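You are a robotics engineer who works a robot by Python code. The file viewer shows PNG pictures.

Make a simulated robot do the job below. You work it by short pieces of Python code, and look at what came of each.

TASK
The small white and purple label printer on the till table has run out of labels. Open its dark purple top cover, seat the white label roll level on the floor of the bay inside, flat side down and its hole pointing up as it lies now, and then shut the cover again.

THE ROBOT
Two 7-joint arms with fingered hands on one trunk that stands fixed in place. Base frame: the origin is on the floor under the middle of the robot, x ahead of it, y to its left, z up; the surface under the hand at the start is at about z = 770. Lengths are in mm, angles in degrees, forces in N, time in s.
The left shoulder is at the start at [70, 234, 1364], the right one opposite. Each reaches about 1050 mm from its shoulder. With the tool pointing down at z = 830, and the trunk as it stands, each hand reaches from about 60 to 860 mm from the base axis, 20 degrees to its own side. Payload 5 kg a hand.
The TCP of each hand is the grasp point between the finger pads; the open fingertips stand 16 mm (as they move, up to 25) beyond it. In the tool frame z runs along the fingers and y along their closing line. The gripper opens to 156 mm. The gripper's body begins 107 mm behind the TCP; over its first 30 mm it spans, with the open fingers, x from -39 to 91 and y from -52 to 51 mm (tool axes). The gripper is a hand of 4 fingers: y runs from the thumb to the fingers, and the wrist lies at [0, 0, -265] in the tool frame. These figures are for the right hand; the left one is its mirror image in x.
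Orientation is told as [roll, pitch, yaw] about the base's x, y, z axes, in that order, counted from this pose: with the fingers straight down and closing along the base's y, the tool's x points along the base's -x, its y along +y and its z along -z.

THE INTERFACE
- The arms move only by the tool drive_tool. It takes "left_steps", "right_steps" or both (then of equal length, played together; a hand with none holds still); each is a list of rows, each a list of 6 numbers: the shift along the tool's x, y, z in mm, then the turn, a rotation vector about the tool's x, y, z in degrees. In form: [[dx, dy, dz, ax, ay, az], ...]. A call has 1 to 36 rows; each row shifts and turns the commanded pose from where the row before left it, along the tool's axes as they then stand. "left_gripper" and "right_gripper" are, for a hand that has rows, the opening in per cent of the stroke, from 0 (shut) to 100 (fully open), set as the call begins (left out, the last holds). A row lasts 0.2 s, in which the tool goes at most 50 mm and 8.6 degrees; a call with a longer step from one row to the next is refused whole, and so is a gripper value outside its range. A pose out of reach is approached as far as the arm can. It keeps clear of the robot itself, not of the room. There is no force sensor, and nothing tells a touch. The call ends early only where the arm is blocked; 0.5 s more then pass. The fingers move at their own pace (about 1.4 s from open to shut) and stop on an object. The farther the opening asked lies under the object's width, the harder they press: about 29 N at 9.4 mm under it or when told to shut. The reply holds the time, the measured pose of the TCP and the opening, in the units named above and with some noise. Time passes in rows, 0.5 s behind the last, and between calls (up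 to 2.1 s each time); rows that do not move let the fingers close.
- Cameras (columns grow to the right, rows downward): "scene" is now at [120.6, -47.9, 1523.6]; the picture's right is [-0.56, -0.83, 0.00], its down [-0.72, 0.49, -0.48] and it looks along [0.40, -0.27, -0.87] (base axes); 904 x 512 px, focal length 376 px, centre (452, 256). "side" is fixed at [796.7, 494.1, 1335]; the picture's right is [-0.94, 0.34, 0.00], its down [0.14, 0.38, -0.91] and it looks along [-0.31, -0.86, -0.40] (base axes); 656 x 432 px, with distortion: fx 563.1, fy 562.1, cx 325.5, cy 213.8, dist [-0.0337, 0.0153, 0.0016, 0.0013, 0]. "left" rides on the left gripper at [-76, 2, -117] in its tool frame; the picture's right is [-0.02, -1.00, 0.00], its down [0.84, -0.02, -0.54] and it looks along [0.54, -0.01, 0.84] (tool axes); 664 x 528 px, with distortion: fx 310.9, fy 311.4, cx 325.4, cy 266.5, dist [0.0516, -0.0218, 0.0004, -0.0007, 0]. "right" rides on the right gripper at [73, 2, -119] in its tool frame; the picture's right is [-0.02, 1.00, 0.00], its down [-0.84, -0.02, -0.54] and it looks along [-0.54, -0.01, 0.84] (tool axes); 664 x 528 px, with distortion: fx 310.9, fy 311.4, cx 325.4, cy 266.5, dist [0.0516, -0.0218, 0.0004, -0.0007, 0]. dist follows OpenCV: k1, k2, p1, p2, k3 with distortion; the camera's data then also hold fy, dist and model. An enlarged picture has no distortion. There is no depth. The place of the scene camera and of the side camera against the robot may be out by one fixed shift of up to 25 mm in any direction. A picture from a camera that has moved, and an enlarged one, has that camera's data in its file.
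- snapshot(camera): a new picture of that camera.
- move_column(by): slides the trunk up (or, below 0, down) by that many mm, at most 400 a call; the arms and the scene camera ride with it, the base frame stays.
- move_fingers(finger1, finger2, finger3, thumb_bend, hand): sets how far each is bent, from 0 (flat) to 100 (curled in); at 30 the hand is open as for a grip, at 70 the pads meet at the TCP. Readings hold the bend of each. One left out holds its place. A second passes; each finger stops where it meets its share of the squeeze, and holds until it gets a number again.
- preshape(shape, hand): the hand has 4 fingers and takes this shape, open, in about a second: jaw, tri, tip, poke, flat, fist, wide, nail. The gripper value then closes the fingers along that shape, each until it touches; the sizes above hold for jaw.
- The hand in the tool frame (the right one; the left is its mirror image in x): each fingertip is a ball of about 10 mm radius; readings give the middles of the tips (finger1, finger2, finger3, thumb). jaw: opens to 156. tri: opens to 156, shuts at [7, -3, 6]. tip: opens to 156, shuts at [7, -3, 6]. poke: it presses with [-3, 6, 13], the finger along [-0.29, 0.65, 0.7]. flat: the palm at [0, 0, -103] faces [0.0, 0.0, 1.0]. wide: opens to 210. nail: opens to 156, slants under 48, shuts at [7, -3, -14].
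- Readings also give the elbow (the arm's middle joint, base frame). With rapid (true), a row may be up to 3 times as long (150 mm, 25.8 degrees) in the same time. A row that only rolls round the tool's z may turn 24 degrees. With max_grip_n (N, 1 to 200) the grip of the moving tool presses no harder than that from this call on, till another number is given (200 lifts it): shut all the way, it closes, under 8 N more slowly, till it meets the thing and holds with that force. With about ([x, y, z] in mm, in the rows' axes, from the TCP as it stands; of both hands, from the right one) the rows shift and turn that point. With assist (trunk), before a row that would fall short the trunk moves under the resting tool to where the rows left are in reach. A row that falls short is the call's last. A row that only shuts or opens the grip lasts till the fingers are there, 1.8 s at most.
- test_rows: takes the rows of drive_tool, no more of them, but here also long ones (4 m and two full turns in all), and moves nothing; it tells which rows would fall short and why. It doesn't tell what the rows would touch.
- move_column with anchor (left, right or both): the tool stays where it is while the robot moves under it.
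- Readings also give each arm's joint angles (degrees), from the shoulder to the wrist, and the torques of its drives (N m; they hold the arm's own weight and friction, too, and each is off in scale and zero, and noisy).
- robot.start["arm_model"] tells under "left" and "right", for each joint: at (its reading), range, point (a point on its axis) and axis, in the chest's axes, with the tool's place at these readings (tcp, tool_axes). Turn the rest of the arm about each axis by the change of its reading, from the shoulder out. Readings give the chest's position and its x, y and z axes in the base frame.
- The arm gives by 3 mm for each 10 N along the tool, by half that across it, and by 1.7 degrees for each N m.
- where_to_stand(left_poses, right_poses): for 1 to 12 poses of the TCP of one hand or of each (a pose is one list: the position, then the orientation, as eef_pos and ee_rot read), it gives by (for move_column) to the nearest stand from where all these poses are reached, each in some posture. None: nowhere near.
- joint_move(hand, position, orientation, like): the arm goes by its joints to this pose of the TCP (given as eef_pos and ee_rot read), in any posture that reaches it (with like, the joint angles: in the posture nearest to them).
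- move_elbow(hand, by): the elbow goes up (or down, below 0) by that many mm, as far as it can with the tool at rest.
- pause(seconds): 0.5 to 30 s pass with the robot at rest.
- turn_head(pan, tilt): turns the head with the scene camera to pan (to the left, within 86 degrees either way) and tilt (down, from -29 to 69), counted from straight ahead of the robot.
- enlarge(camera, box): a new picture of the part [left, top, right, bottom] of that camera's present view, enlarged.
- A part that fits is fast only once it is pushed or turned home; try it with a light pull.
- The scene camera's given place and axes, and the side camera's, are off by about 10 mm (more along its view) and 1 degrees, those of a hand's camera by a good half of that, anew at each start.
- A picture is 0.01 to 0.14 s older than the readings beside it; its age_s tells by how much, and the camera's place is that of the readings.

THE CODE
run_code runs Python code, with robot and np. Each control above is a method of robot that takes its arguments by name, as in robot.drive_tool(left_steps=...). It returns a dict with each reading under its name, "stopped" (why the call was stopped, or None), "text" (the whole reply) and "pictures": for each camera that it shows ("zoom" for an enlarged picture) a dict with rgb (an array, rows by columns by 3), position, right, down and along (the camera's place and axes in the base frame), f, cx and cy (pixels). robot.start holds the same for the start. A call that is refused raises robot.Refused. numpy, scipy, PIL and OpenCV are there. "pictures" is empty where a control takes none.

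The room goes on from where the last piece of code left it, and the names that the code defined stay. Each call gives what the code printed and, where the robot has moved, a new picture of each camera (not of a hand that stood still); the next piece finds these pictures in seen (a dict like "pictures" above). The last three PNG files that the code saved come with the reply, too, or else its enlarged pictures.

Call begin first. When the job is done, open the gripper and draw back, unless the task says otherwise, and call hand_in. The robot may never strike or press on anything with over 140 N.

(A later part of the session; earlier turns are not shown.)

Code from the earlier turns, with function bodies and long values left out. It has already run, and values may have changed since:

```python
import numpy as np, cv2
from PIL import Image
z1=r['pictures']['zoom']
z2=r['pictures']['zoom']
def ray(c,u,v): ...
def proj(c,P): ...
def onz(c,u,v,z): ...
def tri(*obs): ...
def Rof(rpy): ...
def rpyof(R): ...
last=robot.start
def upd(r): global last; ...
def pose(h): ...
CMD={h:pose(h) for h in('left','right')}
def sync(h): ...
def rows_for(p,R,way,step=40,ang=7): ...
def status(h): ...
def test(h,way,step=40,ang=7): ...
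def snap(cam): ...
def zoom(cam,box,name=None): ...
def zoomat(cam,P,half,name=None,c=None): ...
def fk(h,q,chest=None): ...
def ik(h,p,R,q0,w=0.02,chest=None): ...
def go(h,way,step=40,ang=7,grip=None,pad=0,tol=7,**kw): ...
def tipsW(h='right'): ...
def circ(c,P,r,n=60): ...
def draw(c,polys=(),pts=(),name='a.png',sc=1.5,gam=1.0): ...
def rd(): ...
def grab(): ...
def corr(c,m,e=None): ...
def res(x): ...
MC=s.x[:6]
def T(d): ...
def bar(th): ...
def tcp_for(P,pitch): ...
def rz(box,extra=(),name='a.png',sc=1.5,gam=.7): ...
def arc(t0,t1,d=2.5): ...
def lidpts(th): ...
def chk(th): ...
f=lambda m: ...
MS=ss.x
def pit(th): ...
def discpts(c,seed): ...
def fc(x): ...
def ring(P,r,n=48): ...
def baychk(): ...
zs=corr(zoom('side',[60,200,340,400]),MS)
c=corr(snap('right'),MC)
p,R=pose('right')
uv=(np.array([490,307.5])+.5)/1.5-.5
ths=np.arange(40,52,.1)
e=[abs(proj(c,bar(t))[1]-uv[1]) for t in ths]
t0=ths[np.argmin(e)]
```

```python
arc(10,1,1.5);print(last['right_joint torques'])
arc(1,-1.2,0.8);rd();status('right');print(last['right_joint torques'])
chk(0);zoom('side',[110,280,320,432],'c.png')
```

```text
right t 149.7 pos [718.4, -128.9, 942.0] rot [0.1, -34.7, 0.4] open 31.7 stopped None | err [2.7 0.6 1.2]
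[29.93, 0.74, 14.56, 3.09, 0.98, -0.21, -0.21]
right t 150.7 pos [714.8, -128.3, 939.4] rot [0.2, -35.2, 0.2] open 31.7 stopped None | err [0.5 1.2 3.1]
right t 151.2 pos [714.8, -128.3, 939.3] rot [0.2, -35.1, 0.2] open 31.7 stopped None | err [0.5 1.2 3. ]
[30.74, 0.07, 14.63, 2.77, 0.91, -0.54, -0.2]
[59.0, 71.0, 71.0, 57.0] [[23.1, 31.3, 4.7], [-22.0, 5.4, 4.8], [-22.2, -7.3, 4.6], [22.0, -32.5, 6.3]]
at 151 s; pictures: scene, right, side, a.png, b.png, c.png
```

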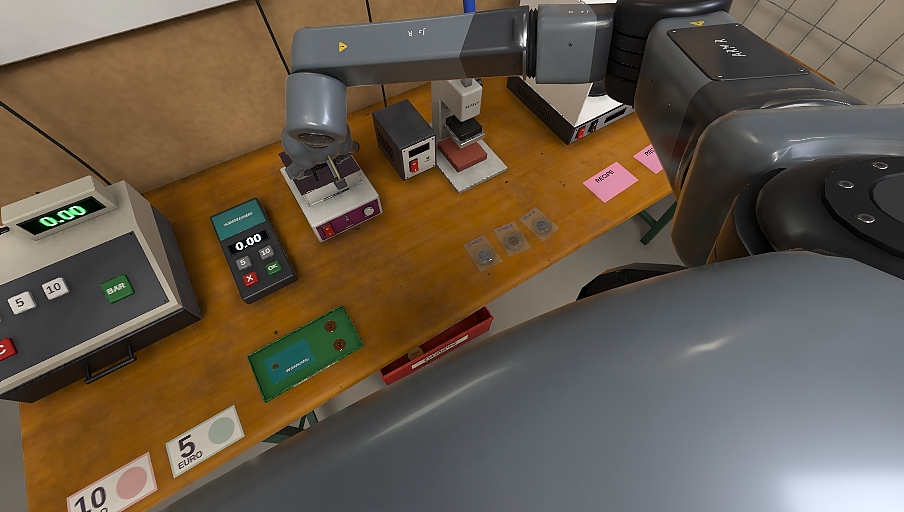

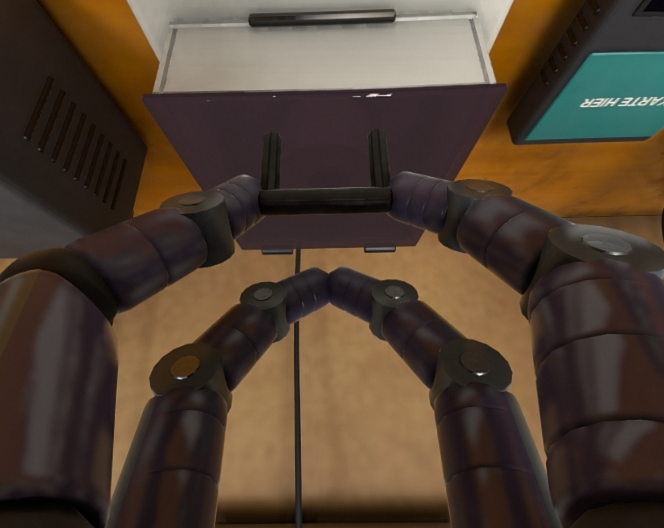

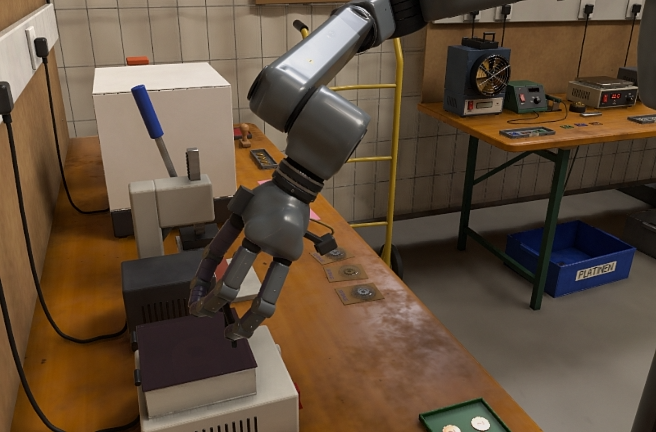

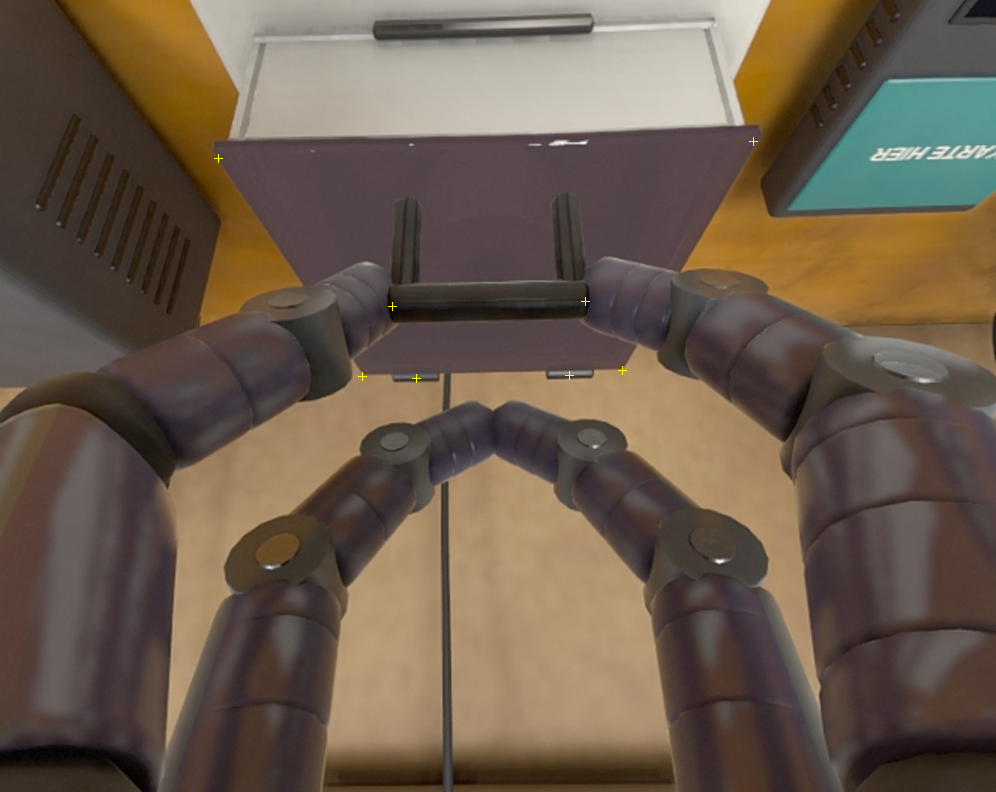

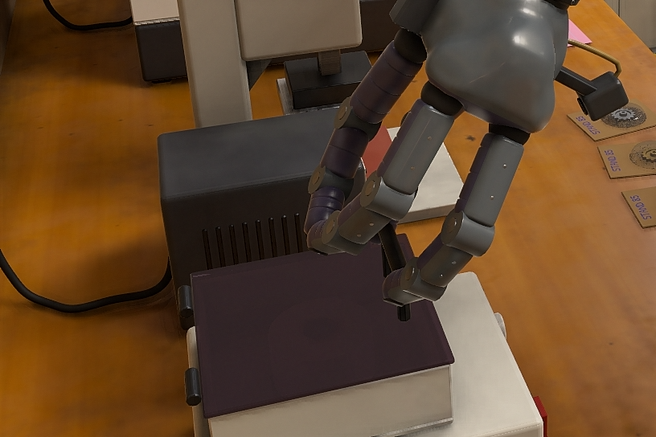

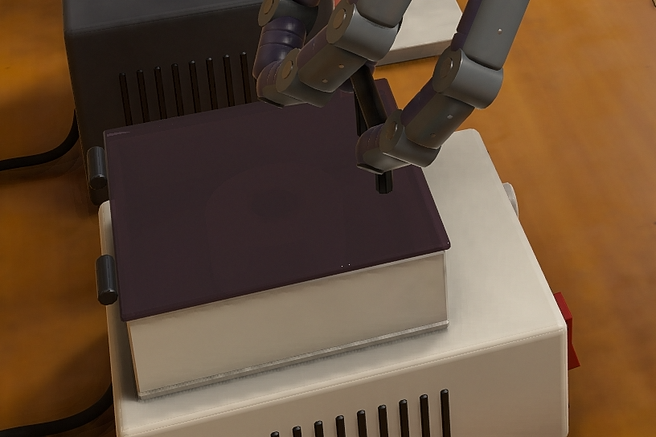

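```python
p,R=CMD['right']
go('right',[(p+[0,0,-1.5],R)],pad=2);print(last['right_joint torques'])
go('right',[],grip=48,pad=4)
p,R=CMD['right']
go('right',[(p-R[:,2]*80,R)],step=14)
go('right',[([560,-130,1020],[0,0,0])],step=30,grip=100,pad=2);rd()
F1=zoom('side',[110,280,320,432]);F2=zoom('scene',[260,115,410,250])
Image.fromarray(np.hstack([z2['rgb'],F1['rgb']])).save('a.png')
Image.fromarray(np.hstack([z1['rgb'][:,150:750],F2['rgb'][:,150:750]])).save('b.png')
F3=zoomat('right',[720,-130,860],120,'c.png')
```

```text
right t 151.9 pos [717.0, -127.9, 939.0] rot [-0.1, -35.1, 0.3] open 31.7 stopped None | err [2.7 1.6 4.2]
[29.74, 0.17, 13.6, 3.03, 1.03, -0.45, -0.22]
right t 154.1 pos [714.4, -127.3, 933.9] rot [0.2, -34.7, 0.3] open 74.9 stopped None | err [ 0.1  2.2 -0.9]
right t 155.9 pos [669.0, -129.1, 999.8] rot [0.2, -34.8, 0.3] open 74.7 stopped None | err [ 0.8  0.4 -0.4]
right t 157.5 pos [560.7, -129.9, 1020.5] rot [-0.1, -0.1, 0.2] open 154.8 stopped None | err [0.7 0.1 0.5]
at 158 s; pictures: scene, right, side, a.png, b.png, c.png
```

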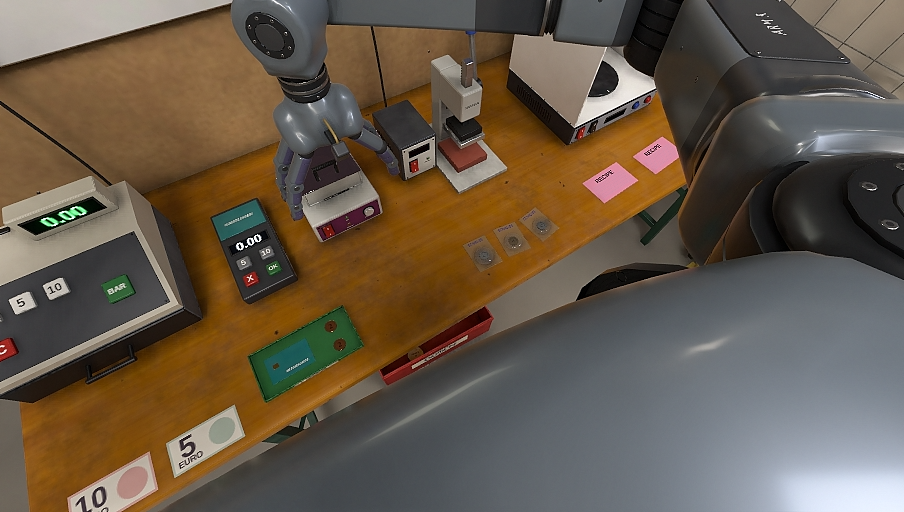

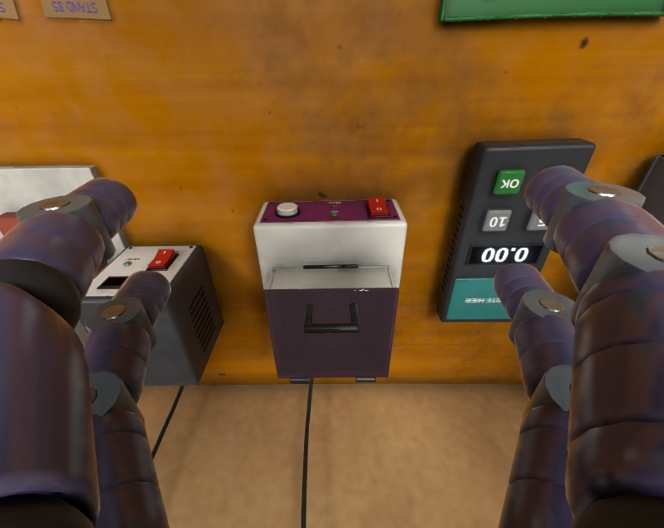

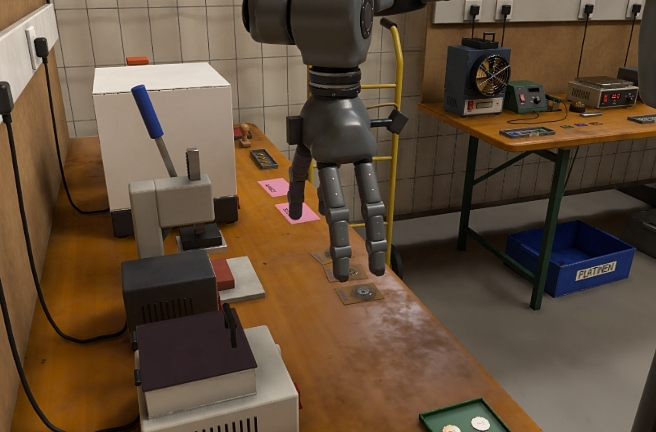

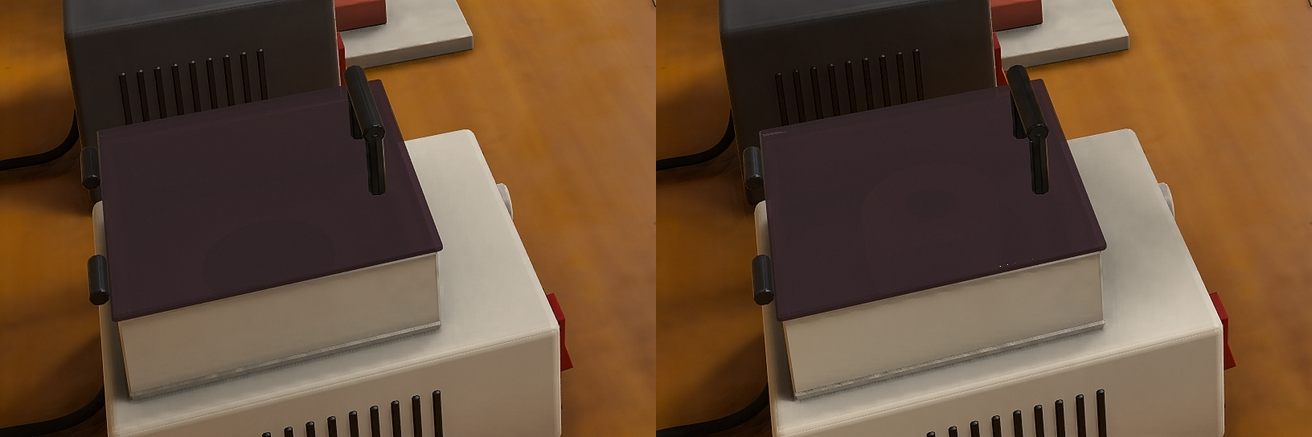

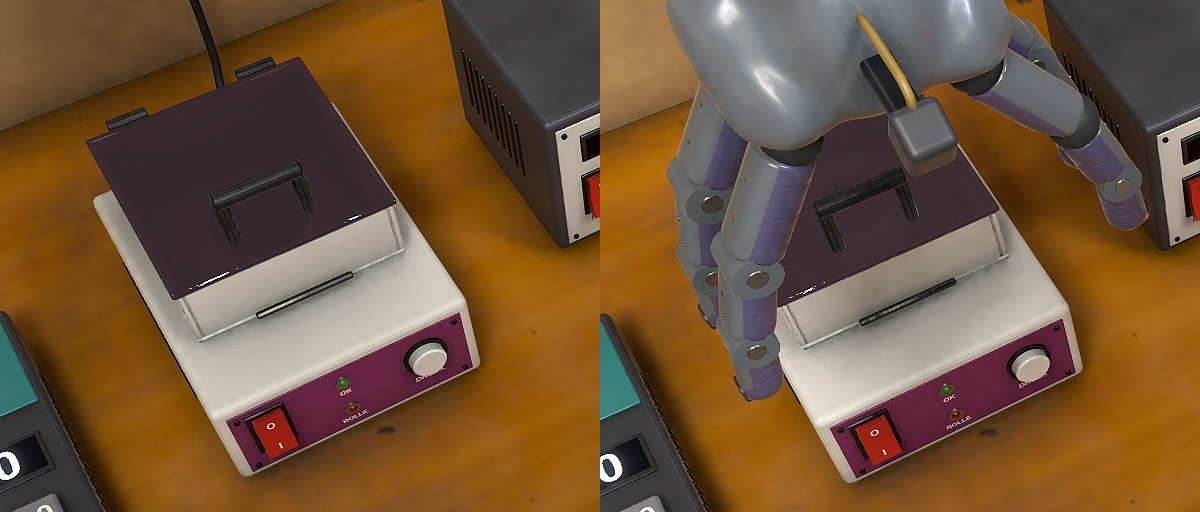

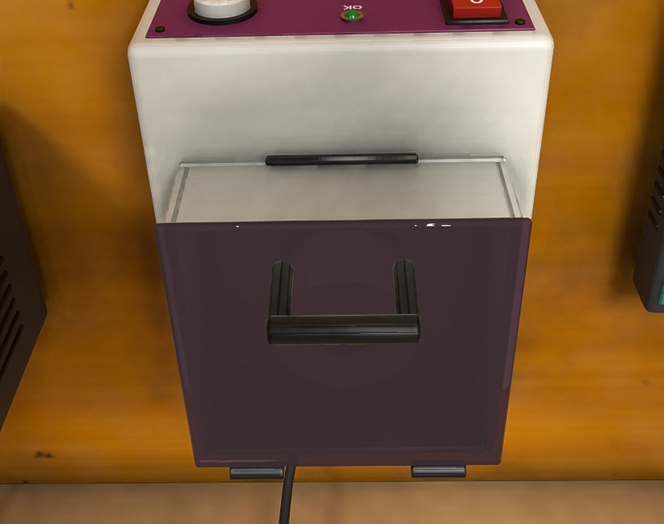

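```python
go('right',[([480,-280,1160],[0,0,0])],step=30,pad=1);upd(robot.pause(seconds=2))
F2=zoom('scene',[260,115,410,250])
Image.fromarray(np.hstack([z1['rgb'][:,150:750],F2['rgb'][:,150:750]])).save('b.png')
F1=zoom('side',[125,300,275,400]);g=F1['rgb'].astype(float)
Image.fromarray(np.clip((g-20)*4.5,0,255).astype(np.uint8)).save('a.png')
```

```text
right t 160.3 pos [481.4, -278.5, 1159.4] rot [0.1, 0.3, 0.3] open 154.8 stopped None | err [ 1.4  1.5 -0.6]
at 162 s; pictures: scene, right, side, b.png, a.png
```

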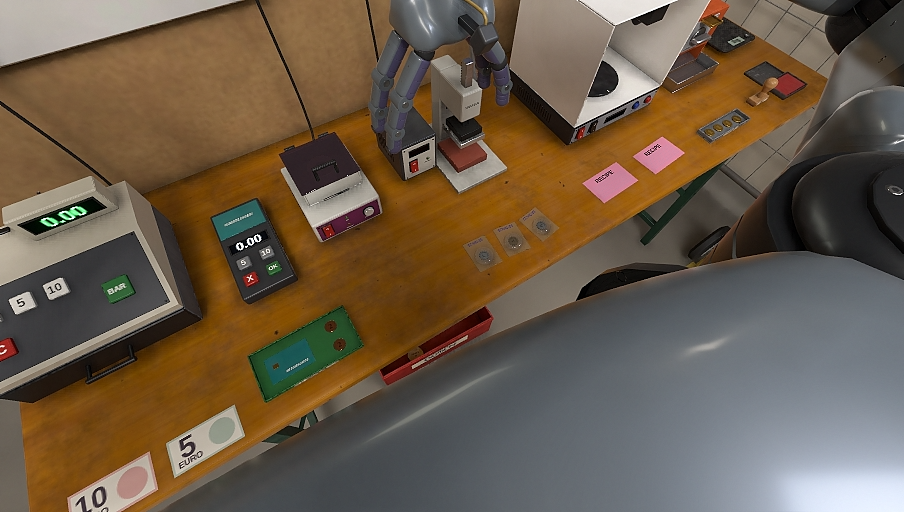

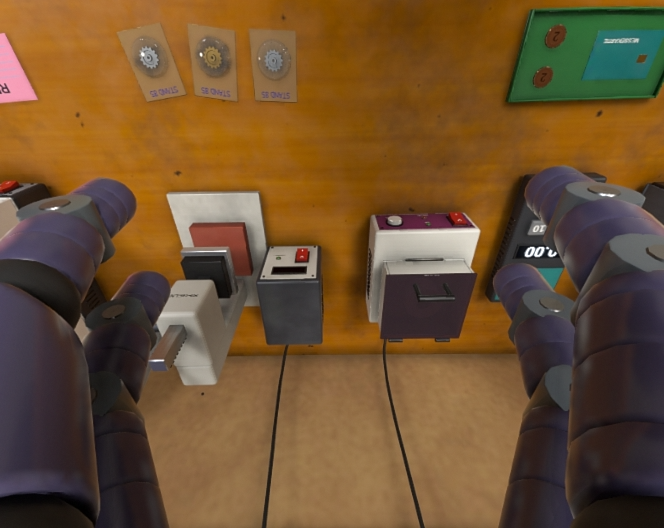

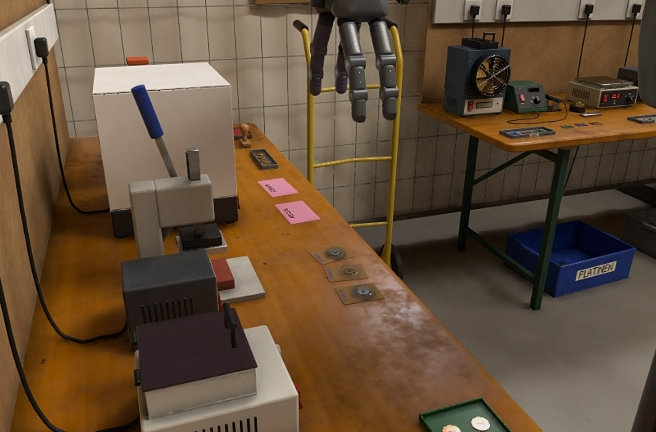

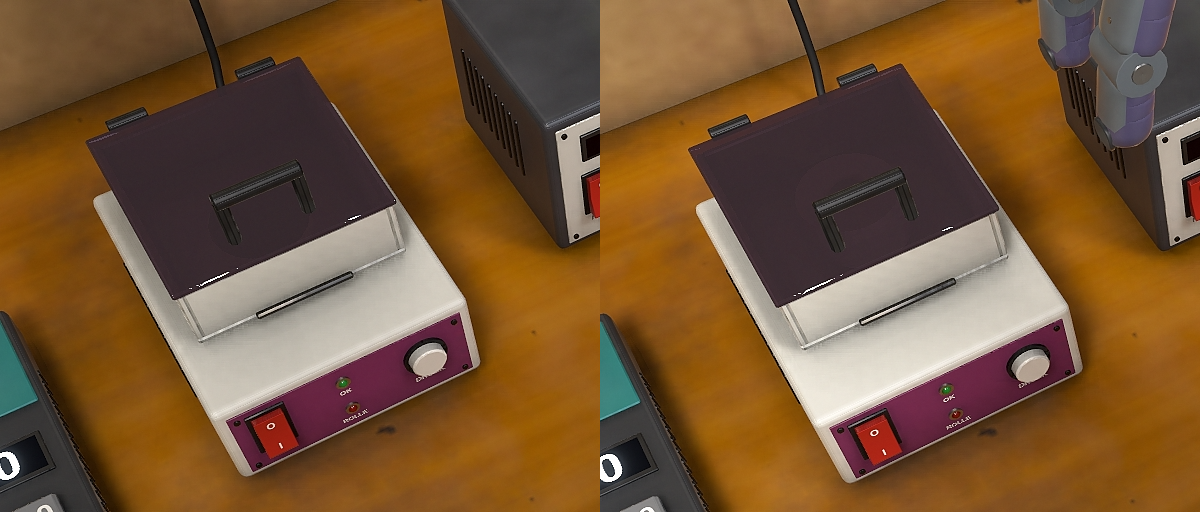

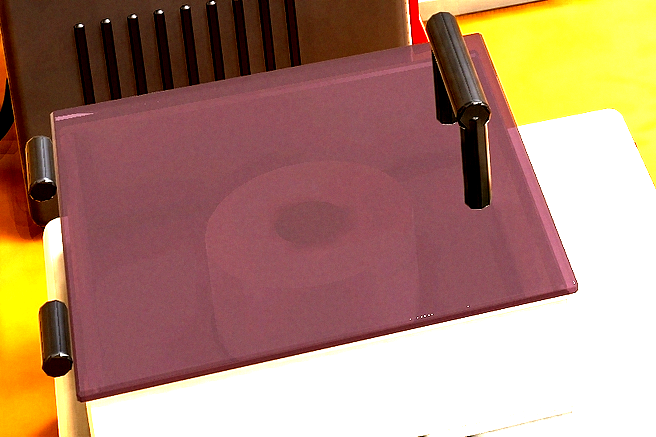

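Request:
hand_in()

```text
Handed in.
```

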